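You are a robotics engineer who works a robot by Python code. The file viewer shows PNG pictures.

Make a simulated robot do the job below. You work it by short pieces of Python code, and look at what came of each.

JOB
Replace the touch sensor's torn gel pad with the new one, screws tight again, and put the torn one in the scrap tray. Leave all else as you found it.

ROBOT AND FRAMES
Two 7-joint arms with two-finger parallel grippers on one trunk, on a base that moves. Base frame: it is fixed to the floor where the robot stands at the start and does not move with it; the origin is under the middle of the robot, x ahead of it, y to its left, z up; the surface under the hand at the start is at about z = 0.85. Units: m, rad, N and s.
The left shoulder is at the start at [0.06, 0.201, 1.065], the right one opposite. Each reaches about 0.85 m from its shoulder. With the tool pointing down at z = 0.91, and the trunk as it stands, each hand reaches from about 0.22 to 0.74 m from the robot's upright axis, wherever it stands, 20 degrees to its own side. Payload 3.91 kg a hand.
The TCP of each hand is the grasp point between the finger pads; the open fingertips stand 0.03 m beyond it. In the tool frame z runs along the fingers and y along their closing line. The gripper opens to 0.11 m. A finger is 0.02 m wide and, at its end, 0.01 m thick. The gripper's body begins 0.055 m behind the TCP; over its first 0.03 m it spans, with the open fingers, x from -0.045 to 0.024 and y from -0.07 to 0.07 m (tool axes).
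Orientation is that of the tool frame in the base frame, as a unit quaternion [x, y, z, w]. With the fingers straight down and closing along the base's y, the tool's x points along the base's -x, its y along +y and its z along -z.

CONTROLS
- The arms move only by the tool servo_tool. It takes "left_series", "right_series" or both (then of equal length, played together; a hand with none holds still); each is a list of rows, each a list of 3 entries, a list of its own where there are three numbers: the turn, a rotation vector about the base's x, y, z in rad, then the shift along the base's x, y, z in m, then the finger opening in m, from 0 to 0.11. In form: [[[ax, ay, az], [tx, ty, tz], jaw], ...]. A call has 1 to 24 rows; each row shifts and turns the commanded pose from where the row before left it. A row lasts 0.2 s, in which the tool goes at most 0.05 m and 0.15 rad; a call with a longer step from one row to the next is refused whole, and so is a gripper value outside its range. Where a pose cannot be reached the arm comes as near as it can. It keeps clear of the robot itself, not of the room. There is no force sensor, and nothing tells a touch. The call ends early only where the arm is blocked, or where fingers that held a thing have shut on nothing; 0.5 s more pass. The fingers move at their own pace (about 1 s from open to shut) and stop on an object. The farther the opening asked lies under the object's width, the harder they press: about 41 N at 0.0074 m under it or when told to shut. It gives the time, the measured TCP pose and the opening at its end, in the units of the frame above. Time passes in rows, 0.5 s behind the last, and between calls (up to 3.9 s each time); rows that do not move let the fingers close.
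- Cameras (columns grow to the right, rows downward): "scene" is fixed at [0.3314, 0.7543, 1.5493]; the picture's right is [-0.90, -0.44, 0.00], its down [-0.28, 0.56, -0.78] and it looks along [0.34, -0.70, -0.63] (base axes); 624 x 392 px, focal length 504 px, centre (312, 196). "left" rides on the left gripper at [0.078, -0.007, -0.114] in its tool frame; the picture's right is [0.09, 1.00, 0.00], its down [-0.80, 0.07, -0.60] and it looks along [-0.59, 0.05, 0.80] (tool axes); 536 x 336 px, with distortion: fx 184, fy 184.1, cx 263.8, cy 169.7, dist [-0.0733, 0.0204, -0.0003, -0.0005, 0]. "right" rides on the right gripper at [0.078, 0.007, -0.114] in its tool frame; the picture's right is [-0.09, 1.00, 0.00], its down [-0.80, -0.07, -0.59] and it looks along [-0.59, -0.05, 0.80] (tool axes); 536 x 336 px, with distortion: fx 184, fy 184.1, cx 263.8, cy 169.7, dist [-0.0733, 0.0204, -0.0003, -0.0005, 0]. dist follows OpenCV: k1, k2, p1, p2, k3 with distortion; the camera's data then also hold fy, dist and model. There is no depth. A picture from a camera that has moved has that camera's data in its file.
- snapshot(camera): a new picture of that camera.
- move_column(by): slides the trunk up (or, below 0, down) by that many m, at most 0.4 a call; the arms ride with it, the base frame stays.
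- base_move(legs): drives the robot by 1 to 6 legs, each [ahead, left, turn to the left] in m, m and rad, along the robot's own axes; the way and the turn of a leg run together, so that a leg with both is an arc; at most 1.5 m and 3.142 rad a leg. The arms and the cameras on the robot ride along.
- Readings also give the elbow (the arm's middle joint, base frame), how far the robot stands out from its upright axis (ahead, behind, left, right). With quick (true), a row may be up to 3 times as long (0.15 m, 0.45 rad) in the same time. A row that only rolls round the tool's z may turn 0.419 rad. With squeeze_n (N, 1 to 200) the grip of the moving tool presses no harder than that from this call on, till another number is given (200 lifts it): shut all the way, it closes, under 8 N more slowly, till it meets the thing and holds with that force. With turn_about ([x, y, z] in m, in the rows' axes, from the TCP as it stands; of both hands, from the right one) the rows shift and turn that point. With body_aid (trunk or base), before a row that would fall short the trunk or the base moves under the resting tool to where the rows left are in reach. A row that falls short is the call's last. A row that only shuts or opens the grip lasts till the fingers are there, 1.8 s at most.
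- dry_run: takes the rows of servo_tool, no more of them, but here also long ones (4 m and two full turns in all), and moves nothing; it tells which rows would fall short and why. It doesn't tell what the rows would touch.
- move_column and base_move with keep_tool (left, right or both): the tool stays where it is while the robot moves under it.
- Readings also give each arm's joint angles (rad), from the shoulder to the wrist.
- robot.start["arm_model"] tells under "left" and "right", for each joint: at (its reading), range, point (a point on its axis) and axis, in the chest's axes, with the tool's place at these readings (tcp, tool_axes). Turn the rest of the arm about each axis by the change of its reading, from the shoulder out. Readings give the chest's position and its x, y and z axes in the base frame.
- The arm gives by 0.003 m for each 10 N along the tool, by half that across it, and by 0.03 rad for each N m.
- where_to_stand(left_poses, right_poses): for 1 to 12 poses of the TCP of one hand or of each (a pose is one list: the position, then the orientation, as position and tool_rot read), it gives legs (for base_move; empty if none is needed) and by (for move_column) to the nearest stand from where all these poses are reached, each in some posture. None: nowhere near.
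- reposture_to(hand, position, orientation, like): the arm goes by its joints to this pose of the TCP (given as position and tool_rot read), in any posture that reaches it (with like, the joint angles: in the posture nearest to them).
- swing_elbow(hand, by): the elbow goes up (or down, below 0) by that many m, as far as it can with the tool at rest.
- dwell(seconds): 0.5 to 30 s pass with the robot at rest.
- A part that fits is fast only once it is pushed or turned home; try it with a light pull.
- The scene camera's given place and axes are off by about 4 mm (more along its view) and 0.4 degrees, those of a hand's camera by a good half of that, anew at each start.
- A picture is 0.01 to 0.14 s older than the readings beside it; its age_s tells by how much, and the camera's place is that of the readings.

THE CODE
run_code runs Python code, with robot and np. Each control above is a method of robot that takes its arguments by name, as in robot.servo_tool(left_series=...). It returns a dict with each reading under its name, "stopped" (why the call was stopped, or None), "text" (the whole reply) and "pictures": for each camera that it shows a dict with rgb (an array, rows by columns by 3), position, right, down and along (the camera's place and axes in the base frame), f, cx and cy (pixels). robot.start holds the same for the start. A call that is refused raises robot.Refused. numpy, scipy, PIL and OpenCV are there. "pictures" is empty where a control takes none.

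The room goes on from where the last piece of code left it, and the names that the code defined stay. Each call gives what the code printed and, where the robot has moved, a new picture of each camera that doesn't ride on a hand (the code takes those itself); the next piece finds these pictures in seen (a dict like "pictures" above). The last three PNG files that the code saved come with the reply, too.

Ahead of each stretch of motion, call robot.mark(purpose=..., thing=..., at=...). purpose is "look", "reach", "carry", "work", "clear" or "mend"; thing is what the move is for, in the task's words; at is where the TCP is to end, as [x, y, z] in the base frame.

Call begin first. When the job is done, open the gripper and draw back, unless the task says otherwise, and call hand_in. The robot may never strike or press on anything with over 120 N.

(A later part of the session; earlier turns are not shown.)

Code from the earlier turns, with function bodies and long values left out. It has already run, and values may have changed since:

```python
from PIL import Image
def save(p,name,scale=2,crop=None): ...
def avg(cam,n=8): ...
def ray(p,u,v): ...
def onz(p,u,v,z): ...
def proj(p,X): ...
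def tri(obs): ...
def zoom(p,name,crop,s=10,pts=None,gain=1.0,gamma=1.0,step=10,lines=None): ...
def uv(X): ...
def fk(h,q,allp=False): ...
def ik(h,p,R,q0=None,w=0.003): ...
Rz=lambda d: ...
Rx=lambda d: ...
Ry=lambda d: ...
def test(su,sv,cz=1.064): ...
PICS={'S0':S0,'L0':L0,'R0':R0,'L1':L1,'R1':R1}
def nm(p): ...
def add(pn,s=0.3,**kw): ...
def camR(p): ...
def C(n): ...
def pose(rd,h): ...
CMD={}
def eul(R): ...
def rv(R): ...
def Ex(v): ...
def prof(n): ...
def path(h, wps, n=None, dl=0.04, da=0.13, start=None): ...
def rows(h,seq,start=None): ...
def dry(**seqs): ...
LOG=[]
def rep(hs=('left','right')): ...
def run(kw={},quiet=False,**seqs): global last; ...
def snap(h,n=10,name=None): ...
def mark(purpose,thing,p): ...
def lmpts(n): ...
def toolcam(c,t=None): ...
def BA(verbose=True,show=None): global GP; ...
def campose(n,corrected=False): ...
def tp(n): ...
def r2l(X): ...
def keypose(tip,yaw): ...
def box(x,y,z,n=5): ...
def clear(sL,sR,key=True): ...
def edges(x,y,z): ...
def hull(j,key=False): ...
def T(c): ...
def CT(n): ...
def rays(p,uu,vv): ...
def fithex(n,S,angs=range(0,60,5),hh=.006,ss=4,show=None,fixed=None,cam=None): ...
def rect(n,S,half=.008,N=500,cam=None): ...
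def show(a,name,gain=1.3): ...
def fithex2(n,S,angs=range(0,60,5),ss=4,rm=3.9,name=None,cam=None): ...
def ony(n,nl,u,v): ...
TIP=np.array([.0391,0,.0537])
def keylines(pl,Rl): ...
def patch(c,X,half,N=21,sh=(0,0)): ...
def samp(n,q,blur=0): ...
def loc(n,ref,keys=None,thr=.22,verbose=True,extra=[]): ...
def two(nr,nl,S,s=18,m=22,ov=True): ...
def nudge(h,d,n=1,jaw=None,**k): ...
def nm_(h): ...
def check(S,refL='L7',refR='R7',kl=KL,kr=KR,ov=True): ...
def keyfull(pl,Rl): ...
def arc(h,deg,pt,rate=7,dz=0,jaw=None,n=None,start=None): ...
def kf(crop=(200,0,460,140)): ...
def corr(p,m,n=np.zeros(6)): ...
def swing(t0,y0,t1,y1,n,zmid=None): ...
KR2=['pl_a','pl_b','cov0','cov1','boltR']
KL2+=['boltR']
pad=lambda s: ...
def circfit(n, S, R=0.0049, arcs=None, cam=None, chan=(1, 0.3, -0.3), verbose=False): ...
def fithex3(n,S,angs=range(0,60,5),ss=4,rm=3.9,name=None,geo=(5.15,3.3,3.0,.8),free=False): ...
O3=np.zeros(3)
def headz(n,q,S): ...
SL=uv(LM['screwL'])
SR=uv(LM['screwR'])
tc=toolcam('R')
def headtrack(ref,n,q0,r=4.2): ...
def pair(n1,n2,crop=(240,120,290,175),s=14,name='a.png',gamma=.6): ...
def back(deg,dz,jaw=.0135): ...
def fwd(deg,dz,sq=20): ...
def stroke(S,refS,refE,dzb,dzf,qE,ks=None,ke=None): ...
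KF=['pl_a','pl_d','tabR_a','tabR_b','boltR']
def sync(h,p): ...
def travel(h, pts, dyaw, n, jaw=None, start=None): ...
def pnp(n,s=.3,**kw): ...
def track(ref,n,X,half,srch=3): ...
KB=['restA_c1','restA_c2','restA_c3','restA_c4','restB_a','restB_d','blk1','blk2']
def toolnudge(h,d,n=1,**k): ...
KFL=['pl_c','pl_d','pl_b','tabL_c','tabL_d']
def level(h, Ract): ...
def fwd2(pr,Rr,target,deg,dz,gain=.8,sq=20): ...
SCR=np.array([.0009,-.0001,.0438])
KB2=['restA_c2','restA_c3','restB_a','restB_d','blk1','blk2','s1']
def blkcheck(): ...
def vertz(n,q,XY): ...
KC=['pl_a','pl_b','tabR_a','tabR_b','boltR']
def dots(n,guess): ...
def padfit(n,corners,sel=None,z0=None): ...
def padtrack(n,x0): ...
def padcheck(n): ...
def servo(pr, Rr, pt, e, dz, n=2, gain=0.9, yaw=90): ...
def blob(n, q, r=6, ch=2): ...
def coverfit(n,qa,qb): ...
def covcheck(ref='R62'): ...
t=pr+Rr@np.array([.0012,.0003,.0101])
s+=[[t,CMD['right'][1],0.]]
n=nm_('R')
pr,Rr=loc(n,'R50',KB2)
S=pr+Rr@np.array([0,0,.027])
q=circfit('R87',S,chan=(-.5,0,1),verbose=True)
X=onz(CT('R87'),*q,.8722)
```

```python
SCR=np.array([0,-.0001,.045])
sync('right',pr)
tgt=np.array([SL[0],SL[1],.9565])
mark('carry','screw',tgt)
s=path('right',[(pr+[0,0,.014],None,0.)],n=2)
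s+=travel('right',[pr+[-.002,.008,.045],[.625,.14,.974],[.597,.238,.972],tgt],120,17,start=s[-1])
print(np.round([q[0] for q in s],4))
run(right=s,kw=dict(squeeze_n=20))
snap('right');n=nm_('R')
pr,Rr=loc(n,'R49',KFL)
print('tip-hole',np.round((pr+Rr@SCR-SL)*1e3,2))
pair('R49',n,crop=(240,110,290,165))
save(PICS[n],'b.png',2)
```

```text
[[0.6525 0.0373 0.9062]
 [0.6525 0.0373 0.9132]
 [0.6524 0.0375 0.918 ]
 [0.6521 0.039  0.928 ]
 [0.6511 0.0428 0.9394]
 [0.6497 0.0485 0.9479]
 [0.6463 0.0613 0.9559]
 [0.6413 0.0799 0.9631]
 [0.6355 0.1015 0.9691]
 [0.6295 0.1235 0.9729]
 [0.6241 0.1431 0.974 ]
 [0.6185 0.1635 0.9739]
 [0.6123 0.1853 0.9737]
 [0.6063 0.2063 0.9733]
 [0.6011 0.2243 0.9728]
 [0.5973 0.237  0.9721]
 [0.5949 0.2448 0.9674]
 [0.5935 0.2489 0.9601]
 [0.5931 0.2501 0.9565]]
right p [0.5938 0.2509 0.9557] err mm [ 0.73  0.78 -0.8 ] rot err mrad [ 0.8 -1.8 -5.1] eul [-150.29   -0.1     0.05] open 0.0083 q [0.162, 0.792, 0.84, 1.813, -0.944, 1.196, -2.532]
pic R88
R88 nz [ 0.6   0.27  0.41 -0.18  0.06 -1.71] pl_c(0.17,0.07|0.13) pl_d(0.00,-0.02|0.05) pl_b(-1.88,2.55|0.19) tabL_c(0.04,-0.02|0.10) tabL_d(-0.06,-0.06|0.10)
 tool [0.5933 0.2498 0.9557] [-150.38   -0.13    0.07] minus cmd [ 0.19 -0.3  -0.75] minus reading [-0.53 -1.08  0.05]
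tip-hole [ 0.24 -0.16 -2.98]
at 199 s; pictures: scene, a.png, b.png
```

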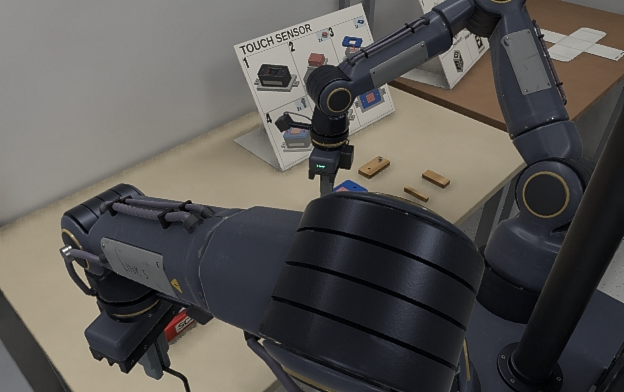

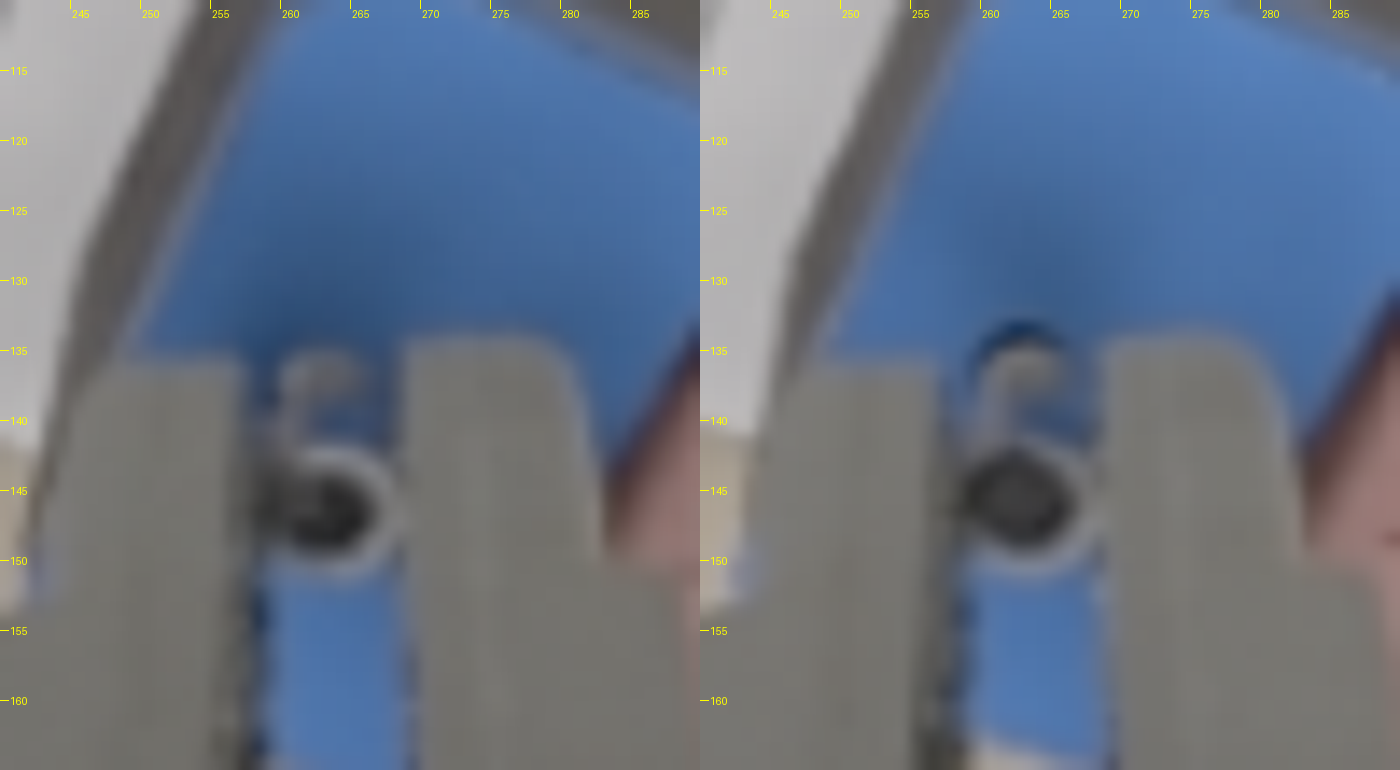

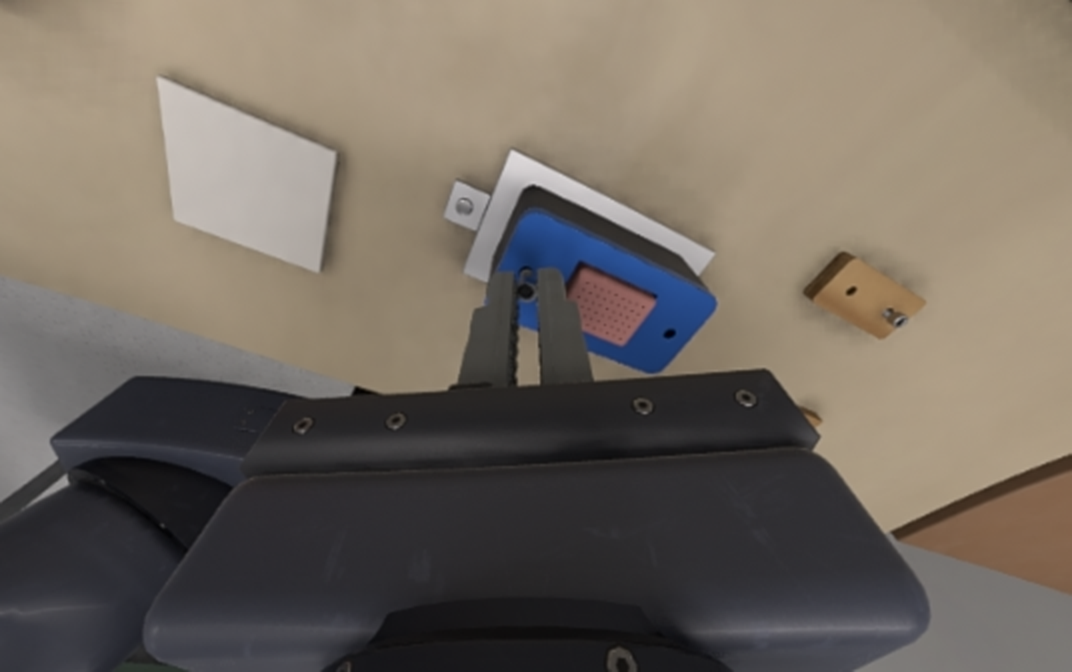

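```python
def circ(C_,r,R_=np.eye(3)):
    a=np.linspace(0,2*np.pi,40);return np.array(C_)+(np.c_[np.cos(a),np.sin(a),0*a]*r)@R_.T
def scrov(n,S,name='a.png',crop=(245,120,285,160)):
    p,R=tp(n);c=CT(n);H=np.array([S[0],S[1],.9077])
    L=[proj(c,circ(H,.0033)),proj(c,circ(p+R@SCR,.003,R)),proj(c,circ(p+R@(SCR-[0,0,.018]),.005,R))]
    zoom(PICS[n],name,crop,16,gamma=.6,step=5);a=np.array(Image.open(name));zoom(PICS[n],name,crop,16,gamma=.6,step=5,lines=L);Image.fromarray(np.hstack([a,np.array(Image.open(name))])).save(name)
pr,Rr=loc('R88','R49',['pl_c','pl_d','tabL_c','tabL_d','pl_a','blk1','blk2'])
scrov('R88',SL)
q=blob('R88',proj(CT('R88'),[SR[0],SR[1],.9077])[0],r=5.5);print(q,np.round((onz(CT('R88'),*q,.9077)-SR)*1e3,2))
```

```text
R88 nz [ 0.57  0.21  0.2   0.37 -0.11 -0.43] pl_c(0.09,0.10|0.13) pl_d(0.02,-0.01|0.05) tabL_c(-0.02,-0.02|0.10) tabL_d(-0.08,-0.07|0.10) pl_a(-0.04,0.05|0.14) blk1(0.22,-0.17|0.11) blk2(-0.13,0.13|0.10)
 tool [0.5933 0.2497 0.9555] [-150.31   -0.13    0.1 ] minus cmd [ 0.22 -0.39 -0.98] minus reading [-0.51 -1.17 -0.18]
[334.8393 166.8572] [-0.55 -0.52 -6.24]
at 199 s; pictures: a.png
```

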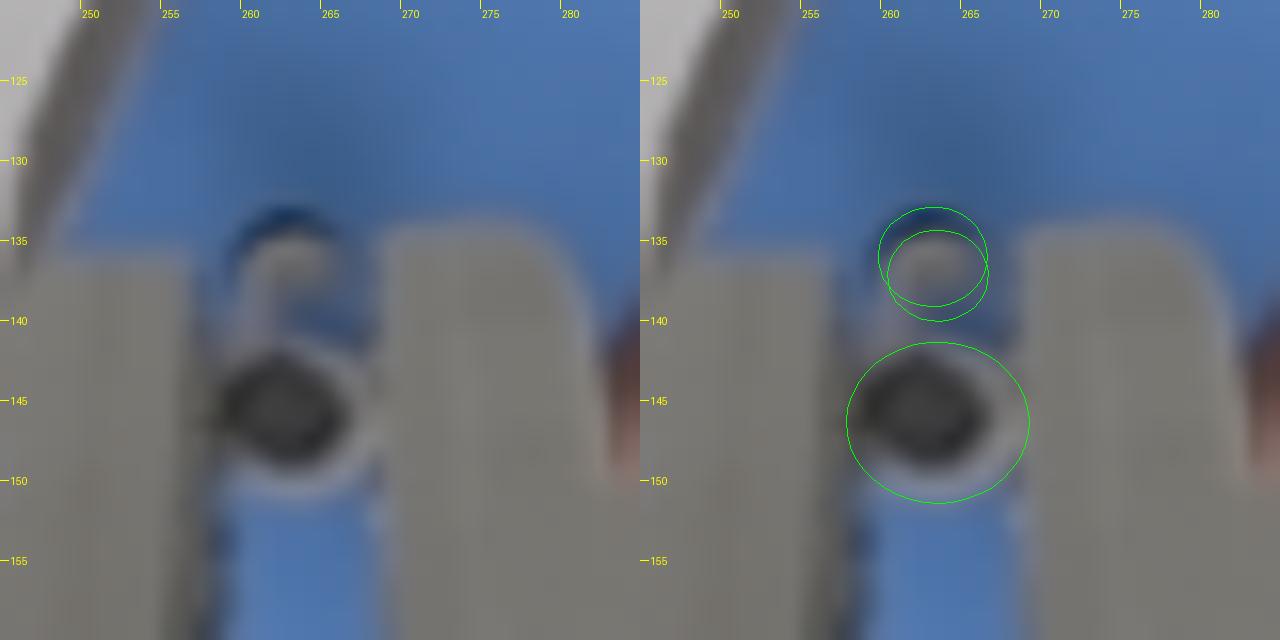

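```python
sync('right',pr)
mark('carry','screw',[SL[0],SL[1],.9445])
nudge('right',[-.35,.3,-5.8],n=3,kw=dict(squeeze_n=20))
snap('right');n=nm_('R')
KL_=['pl_c','pl_d','tabL_c','tabL_d','pl_a','blk1','blk2']
pr,Rr=loc(n,'R49',KL_)
print('tip-hole',np.round((pr+Rr@SCR-SL)*1e3,2))
scrov(n,SL)
print(headtrack('R88',n,[263.5,146.4]))
q=blob(n,proj(CT(n),[SR[0],SR[1],.9077])[0],r=5.5);print(q,np.round((onz(CT(n),*q,.9077)-SR)*1e3,2))
```

```text
right p [0.5928 0.251  0.9493] err mm [-0.22  0.94 -0.42] rot err mrad [ 0.8 -1.8 -5.1] eul [-150.29   -0.1     0.05] open 0.0083 q [0.161, 0.801, 0.831, 1.815, -0.953, 1.185, -2.527]
pic R89
R89 nz [ 0.75 -0.8   0.53 -0.52 -0.05  0.72] pl_c(0.12,0.03|0.13) pl_d(0.01,0.03|0.06) tabL_c(-0.04,-0.04|0.12) tabL_d(-0.07,-0.03|0.10) pl_a(-0.00,-0.03|0.10) blk1(0.14,-0.00|0.08) blk2(-0.12,0.02|0.11)
 tool [0.5935 0.2501 0.95  ] [-150.29   -0.02    0.03] minus cmd [0.49 0.07 0.3 ] minus reading [ 0.71 -0.88  0.72]
tip-hole [ 0.33  0.08 -8.71]
[263.5604 146.1493]
[336.7156 169.902 ] [-0.45 -0.64 -6.24]
at 200 s; pictures: scene, a.png
```

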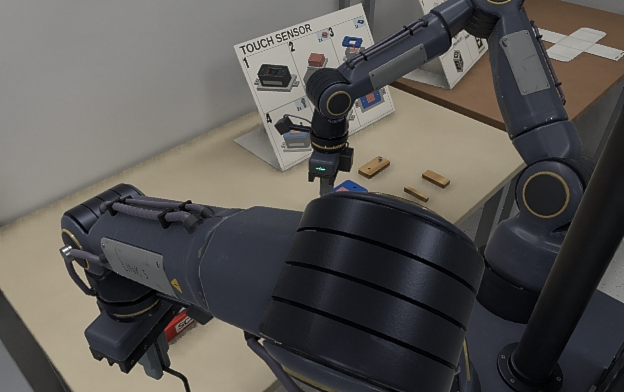

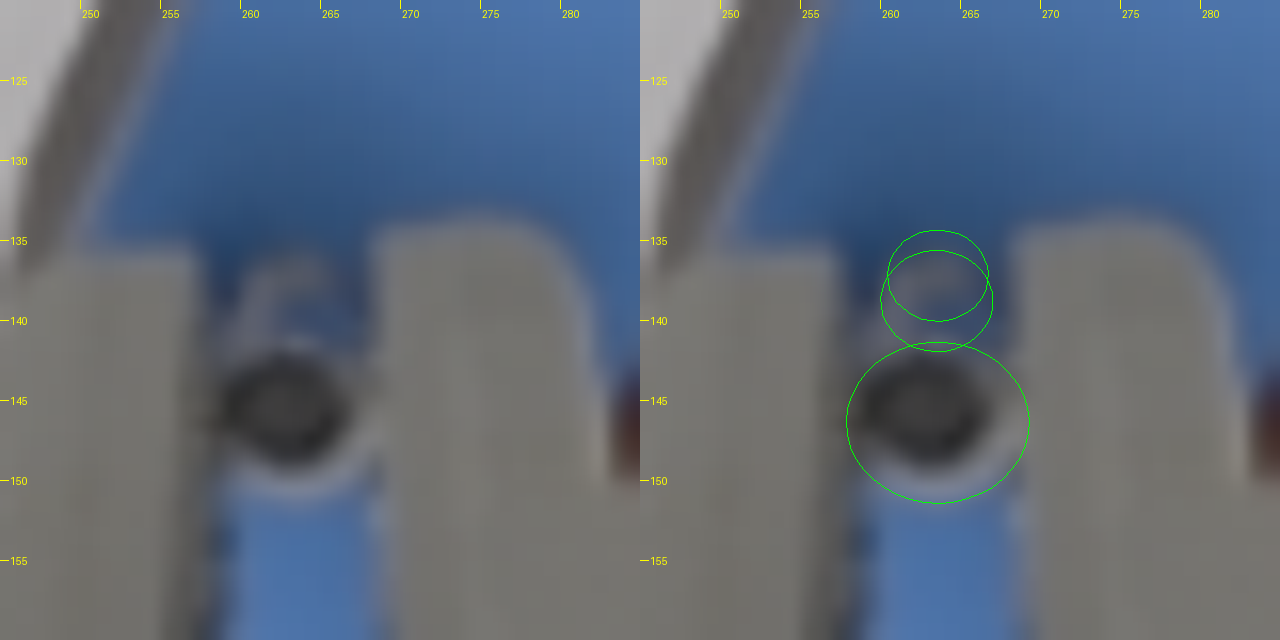

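```python
sync('right',pr)
nudge('right',[-.3,0,(.9438-pr[2])*1e3],n=3,kw=dict(squeeze_n=20))
snap('right');n=nm_('R')
pr,Rr=loc(n,'R48',KL_)
print('tip-hole',np.round((pr+Rr@SCR-SL)*1e3,2))
scrov(n,SL)
q=headtrack('R88',n,[263.5,146.4]);print(q,headz(n,q,SL))
q=blob(n,proj(CT(n),[SR[0],SR[1],.9077])[0],r=5.5);print(q,np.round((onz(CT(n),*q,.9077)-SR)*1e3,2))
for k in ['R39','R40','R41','R42','R43','R44','R45','R46','R47','R48']:
    if k in PICS: print(k,PICS[k]['open'],np.round((tp(k)[0]-SL)*1e3,2),np.round(eul(tp(k)[1]),1),np.round((PICS[k]['cmd'][0]-SL)*1e3,2))
```

```text
right p [0.5926 0.2509 0.9437] err mm [-0.6   0.82 -0.1 ] rot err mrad [ 0.8 -1.8 -5.1] eul [-150.29   -0.1     0.05] open 0.0083 q [0.161, 0.81, 0.824, 1.824, -0.963, 1.173, -2.52]
pic R90
R90 nz [ 1.25 -0.8   0.86  0.12 -0.49  0.89] pl_c(0.08,0.02|0.14) pl_d(0.03,0.03|0.07) tabL_c(-0.06,-0.01|0.10) tabL_d(-0.05,-0.01|0.09) pl_a(0.05,-0.01|0.09) blk1(-0.16,0.04|0.08) blk2(0.12,-0.11|0.10)
 tool [0.5925 0.2502 0.9446] [-150.23   -0.05    0.06] minus cmd [-0.63  0.17  0.81] minus reading [-0.03 -0.65  0.91]
tip-hole [ -0.58   0.28 -14.12]
[263.5362 146.5417] [0.5929 0.2506 0.9184]
[338.9611 172.5011] [-0.48 -0.63 -6.24]
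R39 0.0137 [-0.36  0.2  26.99] [-39.7   0.2  -0.3] [ 0.26 -0.15 25.83]
R40 0.0089 [ 0.11  0.38 26.32] [-149.8    0.2    0.2] [-0.07  0.22 26.79]
R41 0.0141 [ 0.32 -0.19 26.97] [-89.8   0.1   0. ] [-0.07  0.22 26.79]
R43 0.0139 [ 1.3  -0.62 27.28] [-90.1   0.5  -0. ] [-0.07  0.22 27.62]
R45 0.0137 [ 0.36  0.3  28.28] [-90.   -0.1  -0. ] [ 0.42 -0.12 28.28]
R47 0.0132 [-0.31  0.09 29.76] [-90.1  -0.2   0.1] [ 0.23  0.06 29.14]
R48 0.0086 [ 0.68 -0.89 32.55] [-149.8    0.5   -0.2] [ 0.1   0.02 32.41]
at 201 s; pictures: scene, a.png
```

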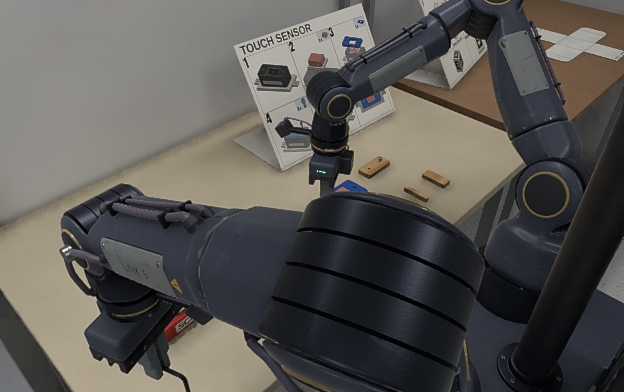

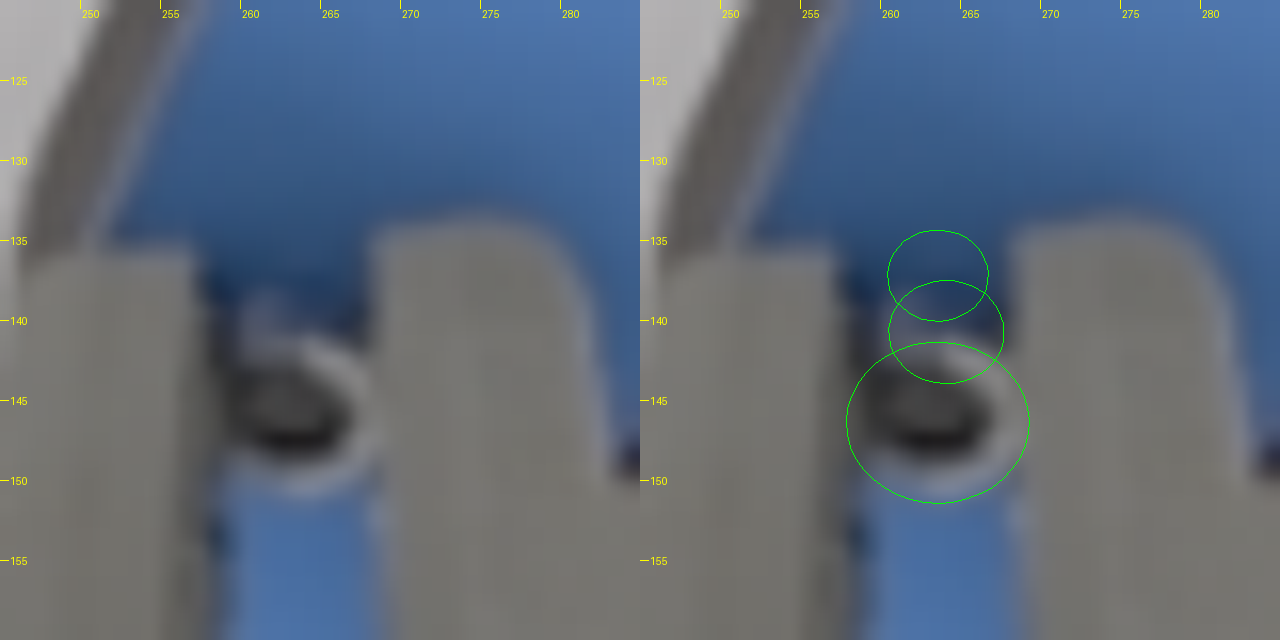

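```python
mark('work','screw',[SL[0],SL[1],.9432])
s=arc('right',-300,O3,rate=23.5,dz=-.0012)
for i,q in enumerate(s): q[0]=q[0]+np.array([.0002,0,0])*(i+1)/len(s)
run(right=s,kw=dict(squeeze_n=20))
snap('right');n=nm_('R')
pr,Rr=loc(n,'R41',KFL+['pl_a','tabR_a','tabR_b','boltR'])
print('tool-hole',np.round((pr-SL)*1e3,2))
scrov(n,SL);save(PICS[n],'b.png',2)
```

```text
right p [0.5934 0.2506 0.9441] err mm [0.02 0.56 1.5 ] rot err mrad [-2.8 -0.4 -6.8] eul [-90.39  -0.02  -0.16] open 0.0083 q [-0.654, 0.658, -0.297, 1.819, -0.194, 0.834, 2.121]
pic R91
R91 nz [ 0.34 -0.62 -1.   10.   -0.85  1.37] pl_c(-0.31,0.13|0.14) pl_d(0.37,0.25|0.09) tabL_c(-0.19,-0.08|0.10) tabL_d(0.02,0.00|0.10) pl_a(-5.08,-0.06|0.17) tabR_b(1.21,-0.21|0.18) boltR(8.45,-3.90|0.19)
 tool [0.5937 0.2489 0.9418] [-90.37   0.17   0.26] minus cmd [ 0.31 -1.17 -0.8 ] minus reading [ 0.29 -1.73 -2.3 ]
tool-hole [ 0.57 -1.2  28.07]
at 205 s; pictures: scene, a.png, b.png
```

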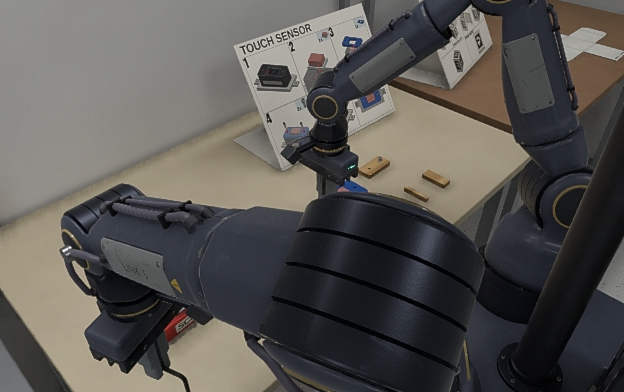

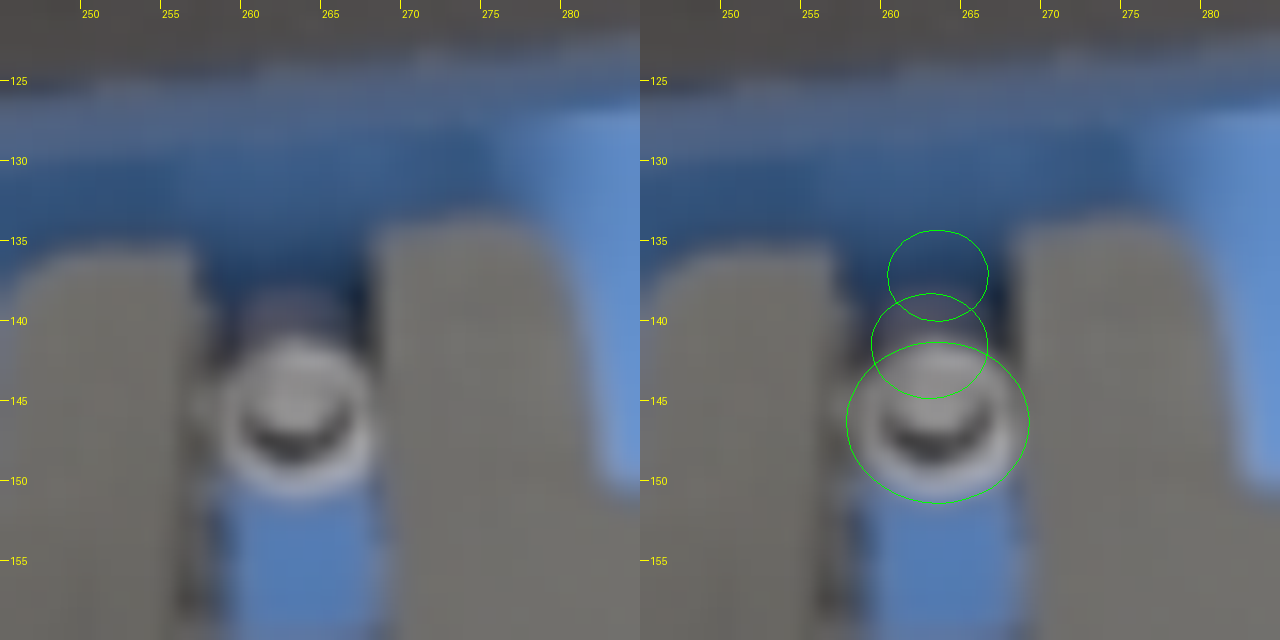

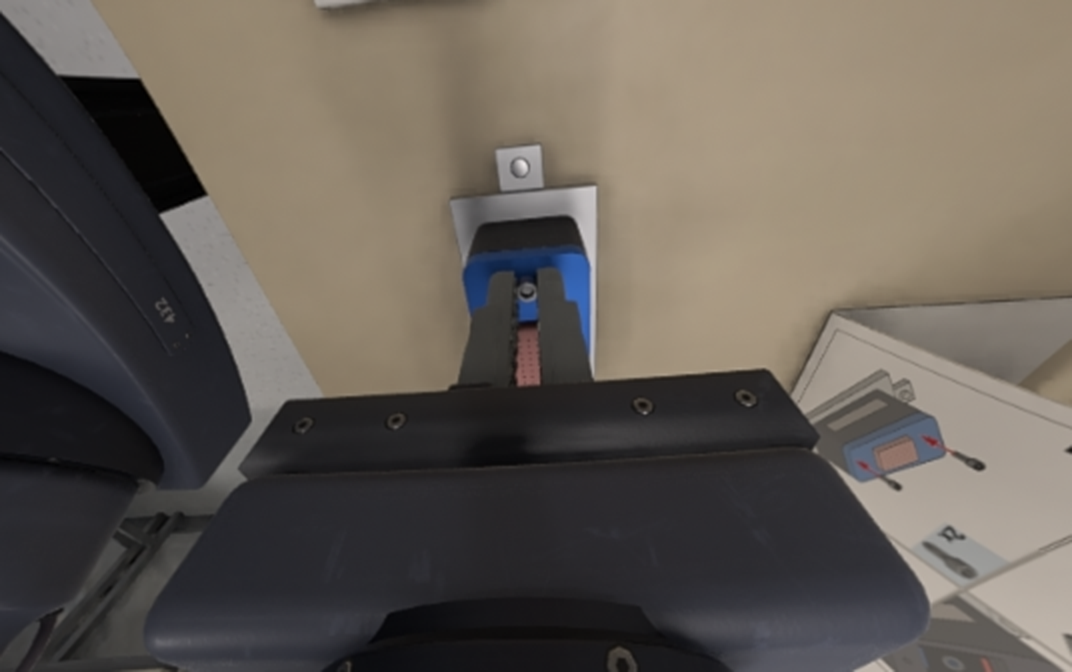

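```python
K4=['pl_c','pl_d','tabL_c','tabL_d']
for k in ['R41','R43','R45','R47','R91']:
    p_,R_=loc(k,'R41',K4,verbose=False) if k!='R41' else tp(k)
    q=circfit(k,SL+[0,0,.002]);print(k,q,np.round((headz(k,q,SL)-SL)*1e3,2))
pr,Rr=tp('R91');print(np.round((pr-SL)*1e3,2))
pair('R47','R91')
```

```text
R41 [263.5353 147.1423] [ 0.12 -0.01  1.39]
 tool [0.5945 0.2497 0.9418] [-90.04   0.56  -0.08] minus cmd [ 1.47 -0.63  0.4 ] minus reading [-0.4  -0.16 -0.15]
R43 [262.7453 146.81  ] [ 0.33 -0.04  2.15]
 tool [0.5936 0.2506 0.9426] [-89.9   -0.07  -0.05] minus cmd [0.07 0.59 0.59] minus reading [ 0.08 -0.64  1.  ]
R45 [263.5264 147.5975] [ 0.31 -0.03  2.94]
 tool [0.5928 0.2503 0.9439] [-90.16  -0.19   0.08] minus cmd [-0.56  0.18  1.06] minus reading [0.22 0.08 0.83]
R47 [264.0984 146.8948] [ 0.07 -0.01  3.45]
 tool [0.5934 0.25   0.9439] [-90.44   0.03  -0.28] minus cmd [ 0.06 -0.07  1.33] minus reading [ 0.04 -0.63 -0.17]
R91 [263.6423 146.3746] [ 0.25 -0.02  3.33]
[ 0.32 -0.1  30.2 ]
at 205 s; pictures: a.png
```

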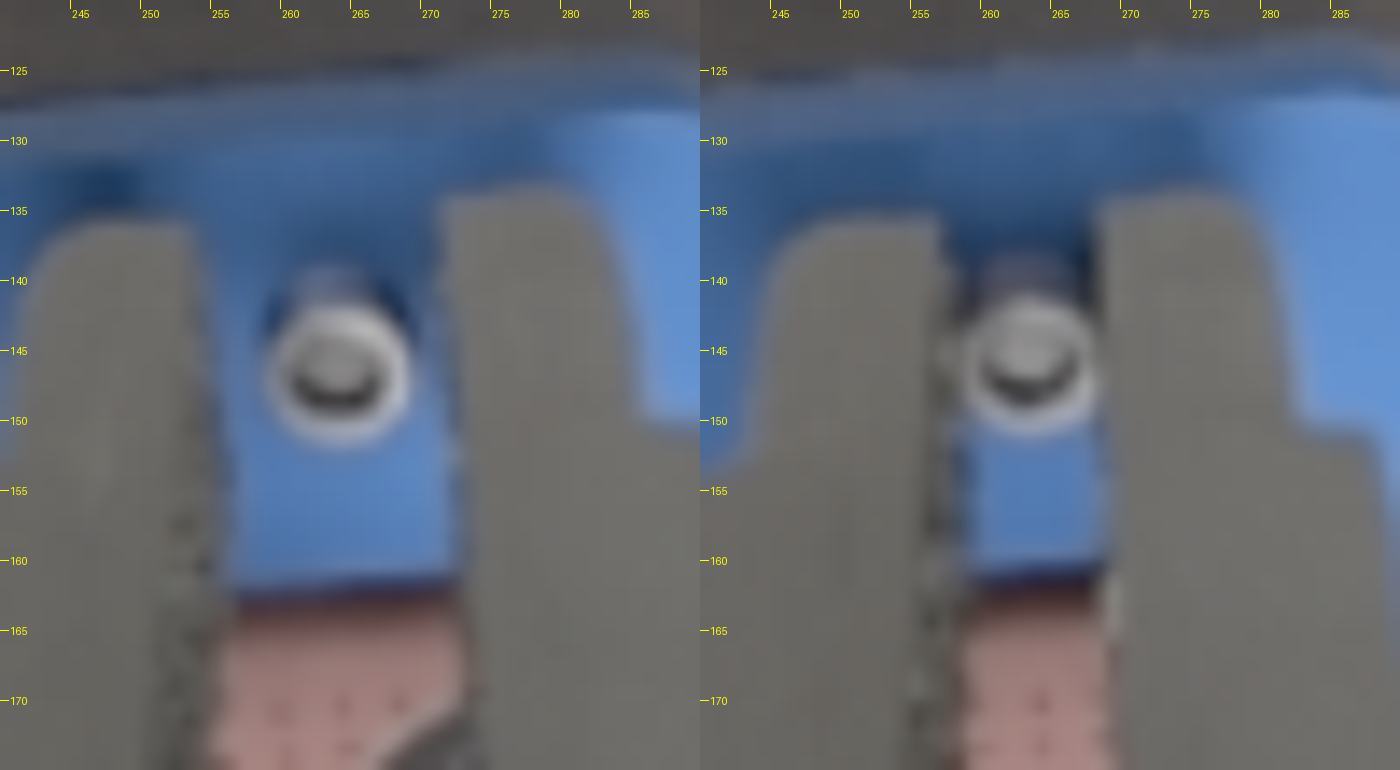

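```python
def strokeL(ztop,deg=-300,pre=.0005):
    back(300,0.)
    snap('right');n=nm_('R');p,R=loc(n,'R90',KL_,verbose=False);q=circfit(n,SL+[0,0,.002]);print('head',q,np.round((headz(n,q,SL)-SL)*1e3,2),'tool',np.round((p-SL)*1e3,2))
    return p,R
mark('work','screw',[SL[0],SL[1],.9418])
pr,Rr=strokeL(0)
t=np.array([SL[0]+.0001,SL[1],.9425]);print((t-pr)*1e3)
if np.abs(t-pr).max()<.0016:
    if np.abs(t-pr).max()<.0005: sync('right',pr);fwd(-300,-.0013)
    else: fwd2(pr,Rr,t,-300,-.0013,gain=.7)
    snap('right');n=nm_('R');pr,Rr=loc(n,'R41',K4,verbose=False);q=circfit(n,SL+[0,0,.002]);print('head',q,np.round((headz(n,q,SL)-SL)*1e3,2),'tool',np.round((pr-SL)*1e3,2))
pair('R91',nm_('R'))
```

```text
right p [0.5927 0.2502 0.9435] err mm [-0.68  0.12  0.9 ] rot err mrad [-1.8 -0.8 -1.2] eul [-150.07   -0.05   -0.1 ] open 0.0135 q [0.159, 0.813, 0.822, 1.824, -0.967, 1.175, -2.519]
pic R92
 tool [0.5926 0.2502 0.9429] [-150.1     0.06   -0.11] minus cmd [-0.77  0.13  0.26] minus reading [-0.09  0.01 -0.64]
head [263.3151 146.5392] [-0.26  0.56  3.02] tool [-0.51  0.1  29.13]
[ 0.606  -0.1002 -0.3625]
right p [0.5942 0.2521 0.9419] err mm [1.17 1.92 0.59] rot err mrad [ 1.6 -1.2 -9.5] eul [-90.64  -0.07   0.09] open 0.0086 q [-0.661, 0.661, -0.311, 1.826, -0.18, 0.82, 2.112]
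pic R93
 tool [0.5932 0.25   0.9423] [-90.6   -0.23   0.14] minus cmd [ 0.2  -0.18  0.97] minus reading [-0.97 -2.1   0.38]
head [263.9129 146.8725] [ 0.39 -0.04  2.32] tool [ 0.11 -0.15 28.55]
at 213 s; pictures: scene, a.png
```

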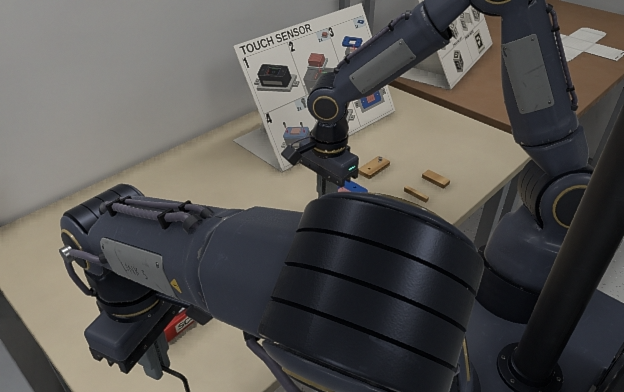

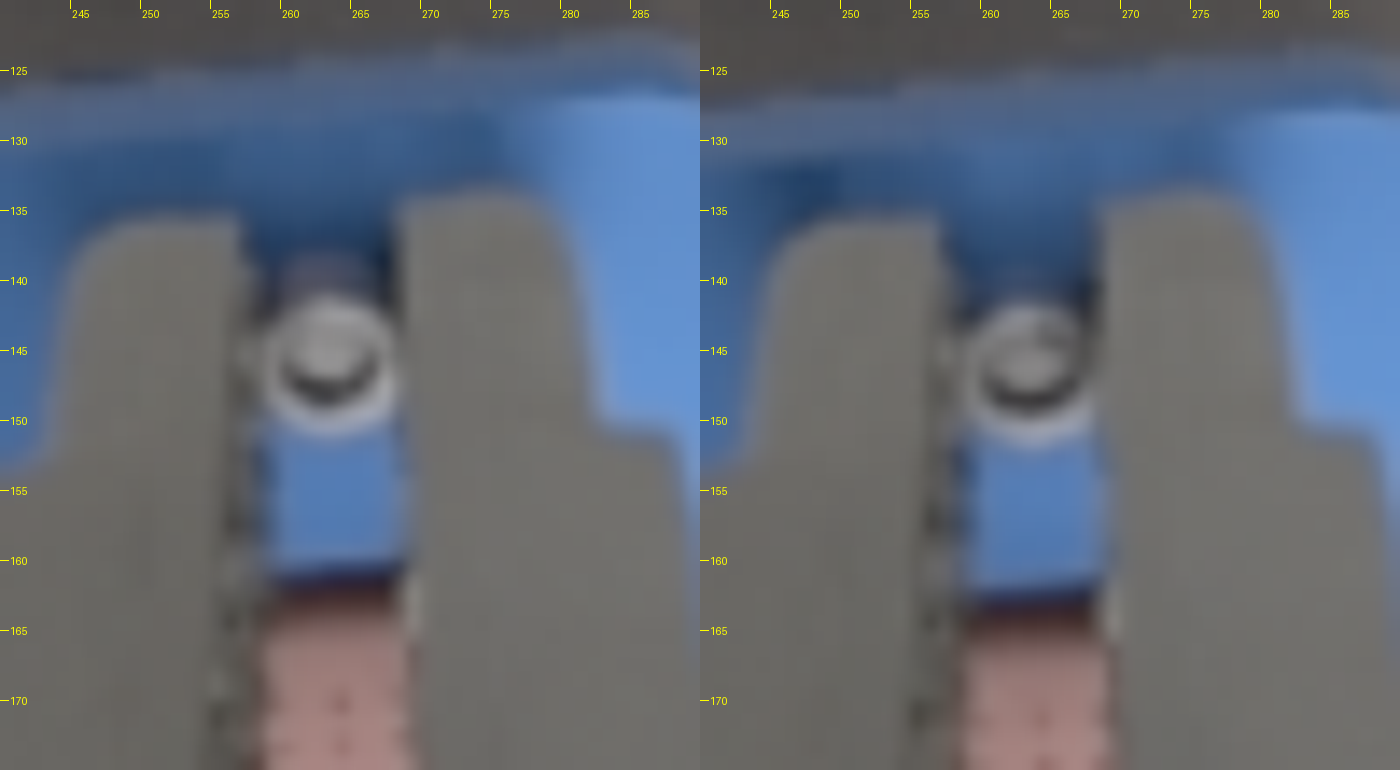

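```python
def holeR(n):
    q=blob(n,proj(CT(n),[SR[0],SR[1],.9077])[0],r=5.5);return np.round((onz(CT(n),*q,.9077)-SR)[:2]*1e3,2)
def cycleL(zt,deg=-300,dz=-.0009,sq=20):
    global pr,Rr
    pr,Rr=strokeL(0);print('hole R',holeR(nm_('R')))
    t=np.array([SL[0]+.0001,SL[1],zt]);print((t-pr)*1e3)
    assert np.abs(t-pr).max()<.0016
    if np.abs(t-pr).max()<.0005: sync('right',pr);fwd(deg,dz,sq)
    else: fwd2(pr,Rr,t,deg,dz,gain=.7,sq=sq)
    snap('right');n=nm_('R');pr,Rr=loc(n,'R41',K4,verbose=False);q=circfit(n,SL+[0,0,.001]);print('head',q,np.round((headz(n,q,SL)-SL)*1e3,2),'tool',np.round((pr-SL)*1e3,2))
for k in ['R40','R48','R49','R88','R90','R92']: print(k,holeR(k))
mark('work','screw',[SL[0],SL[1],.941])
cycleL(.9418)
pair('R93',nm_('R'))
```

```text
R40 [-0.21 -1.12]
R48 [-0.41 -1.28]
R49 [-0.5  -1.15]
R88 [-0.55 -0.52]
R90 [-0.48 -0.63]
R92 [-0.53 -0.51]
right p [0.5943 0.2524 0.9417] err mm [1.26 2.27 0.39] rot err mrad [2.8 3.5 4.8] eul [-149.83    0.2     0.16] open 0.0135 q [0.169, 0.826, 0.836, 1.82, -0.976, 1.182, -2.524]
pic R94
 tool [0.5935 0.2504 0.9418] [-149.8     0.23    0.14] minus cmd [0.43 0.22 0.47] minus reading [-0.84 -2.05  0.07]
head [263.3875 147.581 ] [-0.19  0.43  2.34] tool [ 0.34  0.25 28.04]
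hole R [-0.54 -0.71]
[-0.2436 -0.2492  0.026 ]
right p [0.5942 0.2501 0.9397] err mm [ 0.76 -0.29 -1.17] rot err mrad [ 3.2 -2.4 -5.1] eul [-90.39  -0.14   0.18] open 0.0087 q [-0.649, 0.665, -0.297, 1.826, -0.19, 0.817, 2.117]
pic R95
 tool [0.5933 0.2497 0.9404] [-90.5   -0.11   0.09] minus cmd [-0.14 -0.65 -0.43] minus reading [-0.89 -0.36  0.75]
head [263.7493 147.2509] [ 0.31 -0.03  1.64] tool [ 0.21 -0.4  26.72]
at 221 s; pictures: scene, a.png
```

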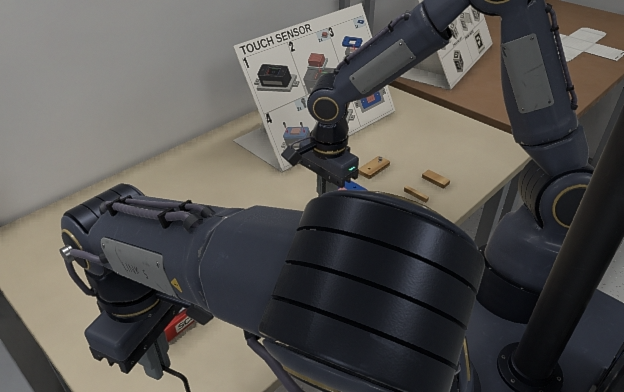

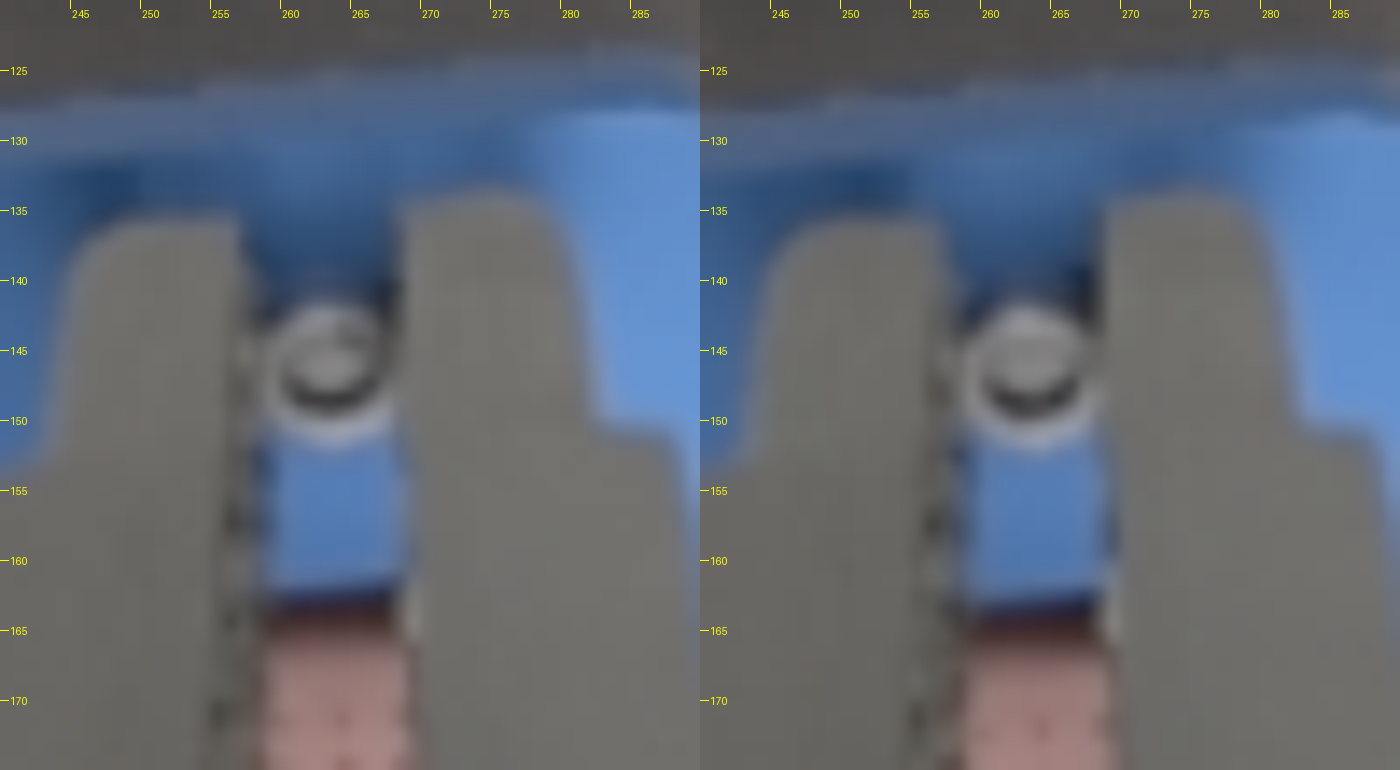

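```python
mark('work','screw',[SL[0],SL[1],.9402])
cycleL(.9409,dz=-.0008)
pair('R95',nm_('R'))
```

```text
right p [0.5946 0.25   0.9394] err mm [ 1.1  -0.39 -1.47] rot err mrad [ 0.8 -1.8  0.6] eul [-150.07   -0.1     0.05] open 0.0132 q [0.173, 0.831, 0.834, 1.824, -0.988, 1.176, -2.512]
pic R96
 tool [0.5934 0.2496 0.9399] [-150.12   -0.05    0.03] minus cmd [-0.07 -0.8  -0.99] minus reading [-1.17 -0.41  0.48]
head [262.4192 148.0268] [-0.21  0.47  1.75] tool [ 0.28 -0.55 26.15]
hole R [-0.6  -0.62]
[-0.1758  0.5484  1.0205]
right p [0.5924 0.2506 0.9393] err mm [-0.82  0.7  -0.49] rot err mrad [-1.6  1.2 -7.5] eul [-90.55   0.07  -0.09] open 0.0085 q [-0.642, 0.665, -0.283, 1.822, -0.202, 0.826, 2.128]
pic R97
 tool [0.5934 0.2503 0.9399] [-90.35   0.1   -0.11] minus cmd [0.12 0.38 0.08] minus reading [ 0.94 -0.32  0.57]
head [263.6576 147.6453] [ 0.16 -0.02  0.82] tool [ 0.28  0.22 26.14]
at 229 s; pictures: scene, a.png
```

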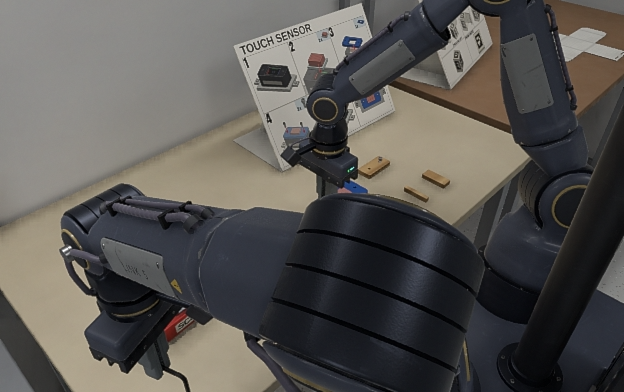

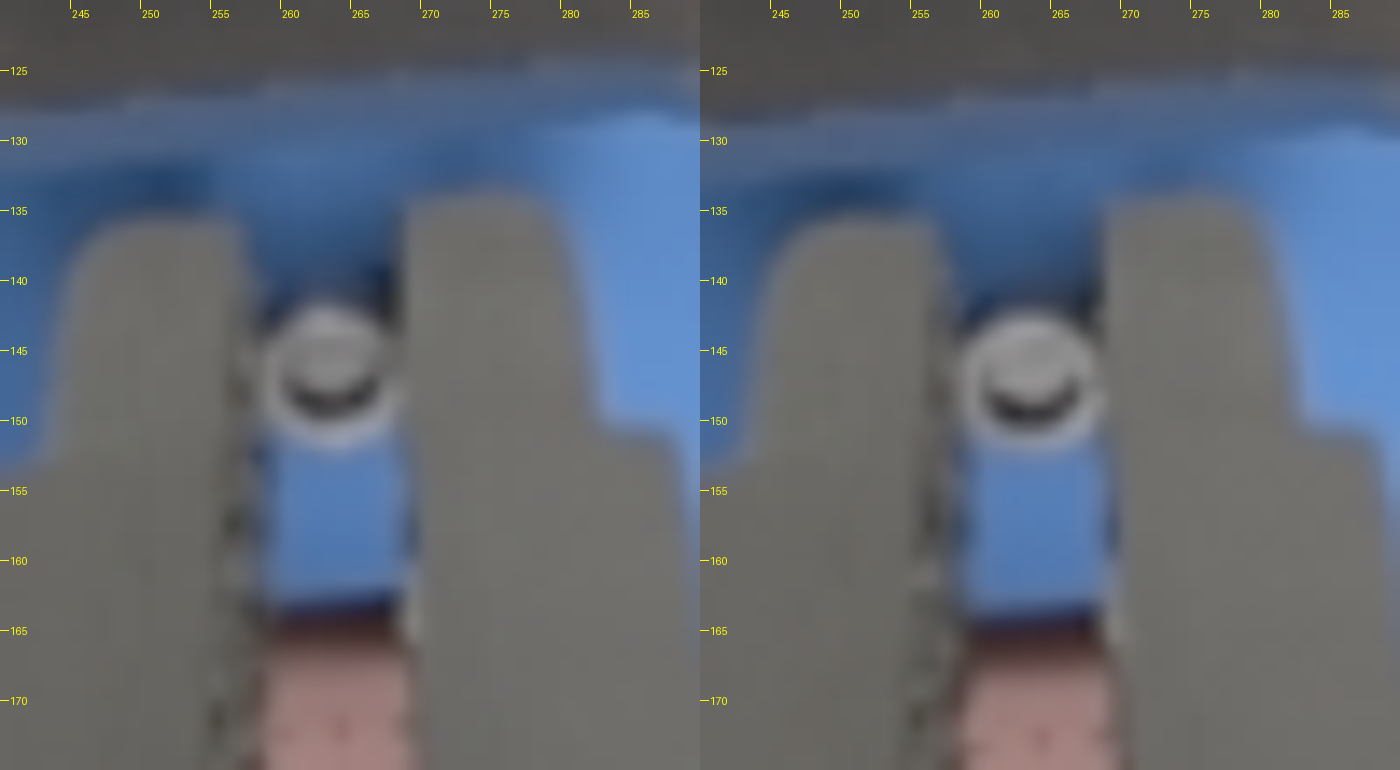

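```python
mark('work','screw',[SL[0],SL[1],.9397])
pr,Rr=strokeL(0);print('hole R',holeR(nm_('R')))
t=np.array([SL[0]+.0001,SL[1],.9403]);print((t-pr)*1e3)
assert np.abs(t-pr).max()<.0016
if np.abs(t-pr).max()<.0005: sync('right',pr);fwd(-200,-.0005)
else: fwd2(pr,Rr,t,-200,-.0005,gain=.7)
snap('right');n=nm_('R');save(PICS[n],'b.png',2)
zoom(PICS[n],'a.png',(150,60,400,220),4,pts=lmpts(n),gamma=.7)
```

```text
right p [0.5925 0.2505 0.9391] err mm [-0.76  0.51 -0.69] rot err mrad [-1.8 -0.8  1. ] eul [-150.07   -0.05   -0.1 ] open 0.0134 q [0.166, 0.829, 0.827, 1.824, -0.986, 1.175, -2.51]
pic R98
 tool [0.5934 0.2502 0.9393] [-150.21   -0.07   -0.21] minus cmd [ 0.13  0.27 -0.53] minus reading [ 0.88 -0.24  0.16]
head [262.9156 148.0624] [-0.24  0.53  0.76] tool [ 0.28  0.11 25.53]
hole R [-0.38 -0.51]
[-0.1793 -0.1084  1.0357]
right p [0.5942 0.2506 0.9395] err mm [0.98 0.46 0.01] rot err mrad [-8.7  2.  -2.9] eul [ 9.63  0.11 -0.5 ] open 0.0084 q [-0.321, 0.654, 0.145, 1.817, -0.527, 0.909, 0.649]
pic R99
at 237 s; pictures: scene, b.png, a.png
```

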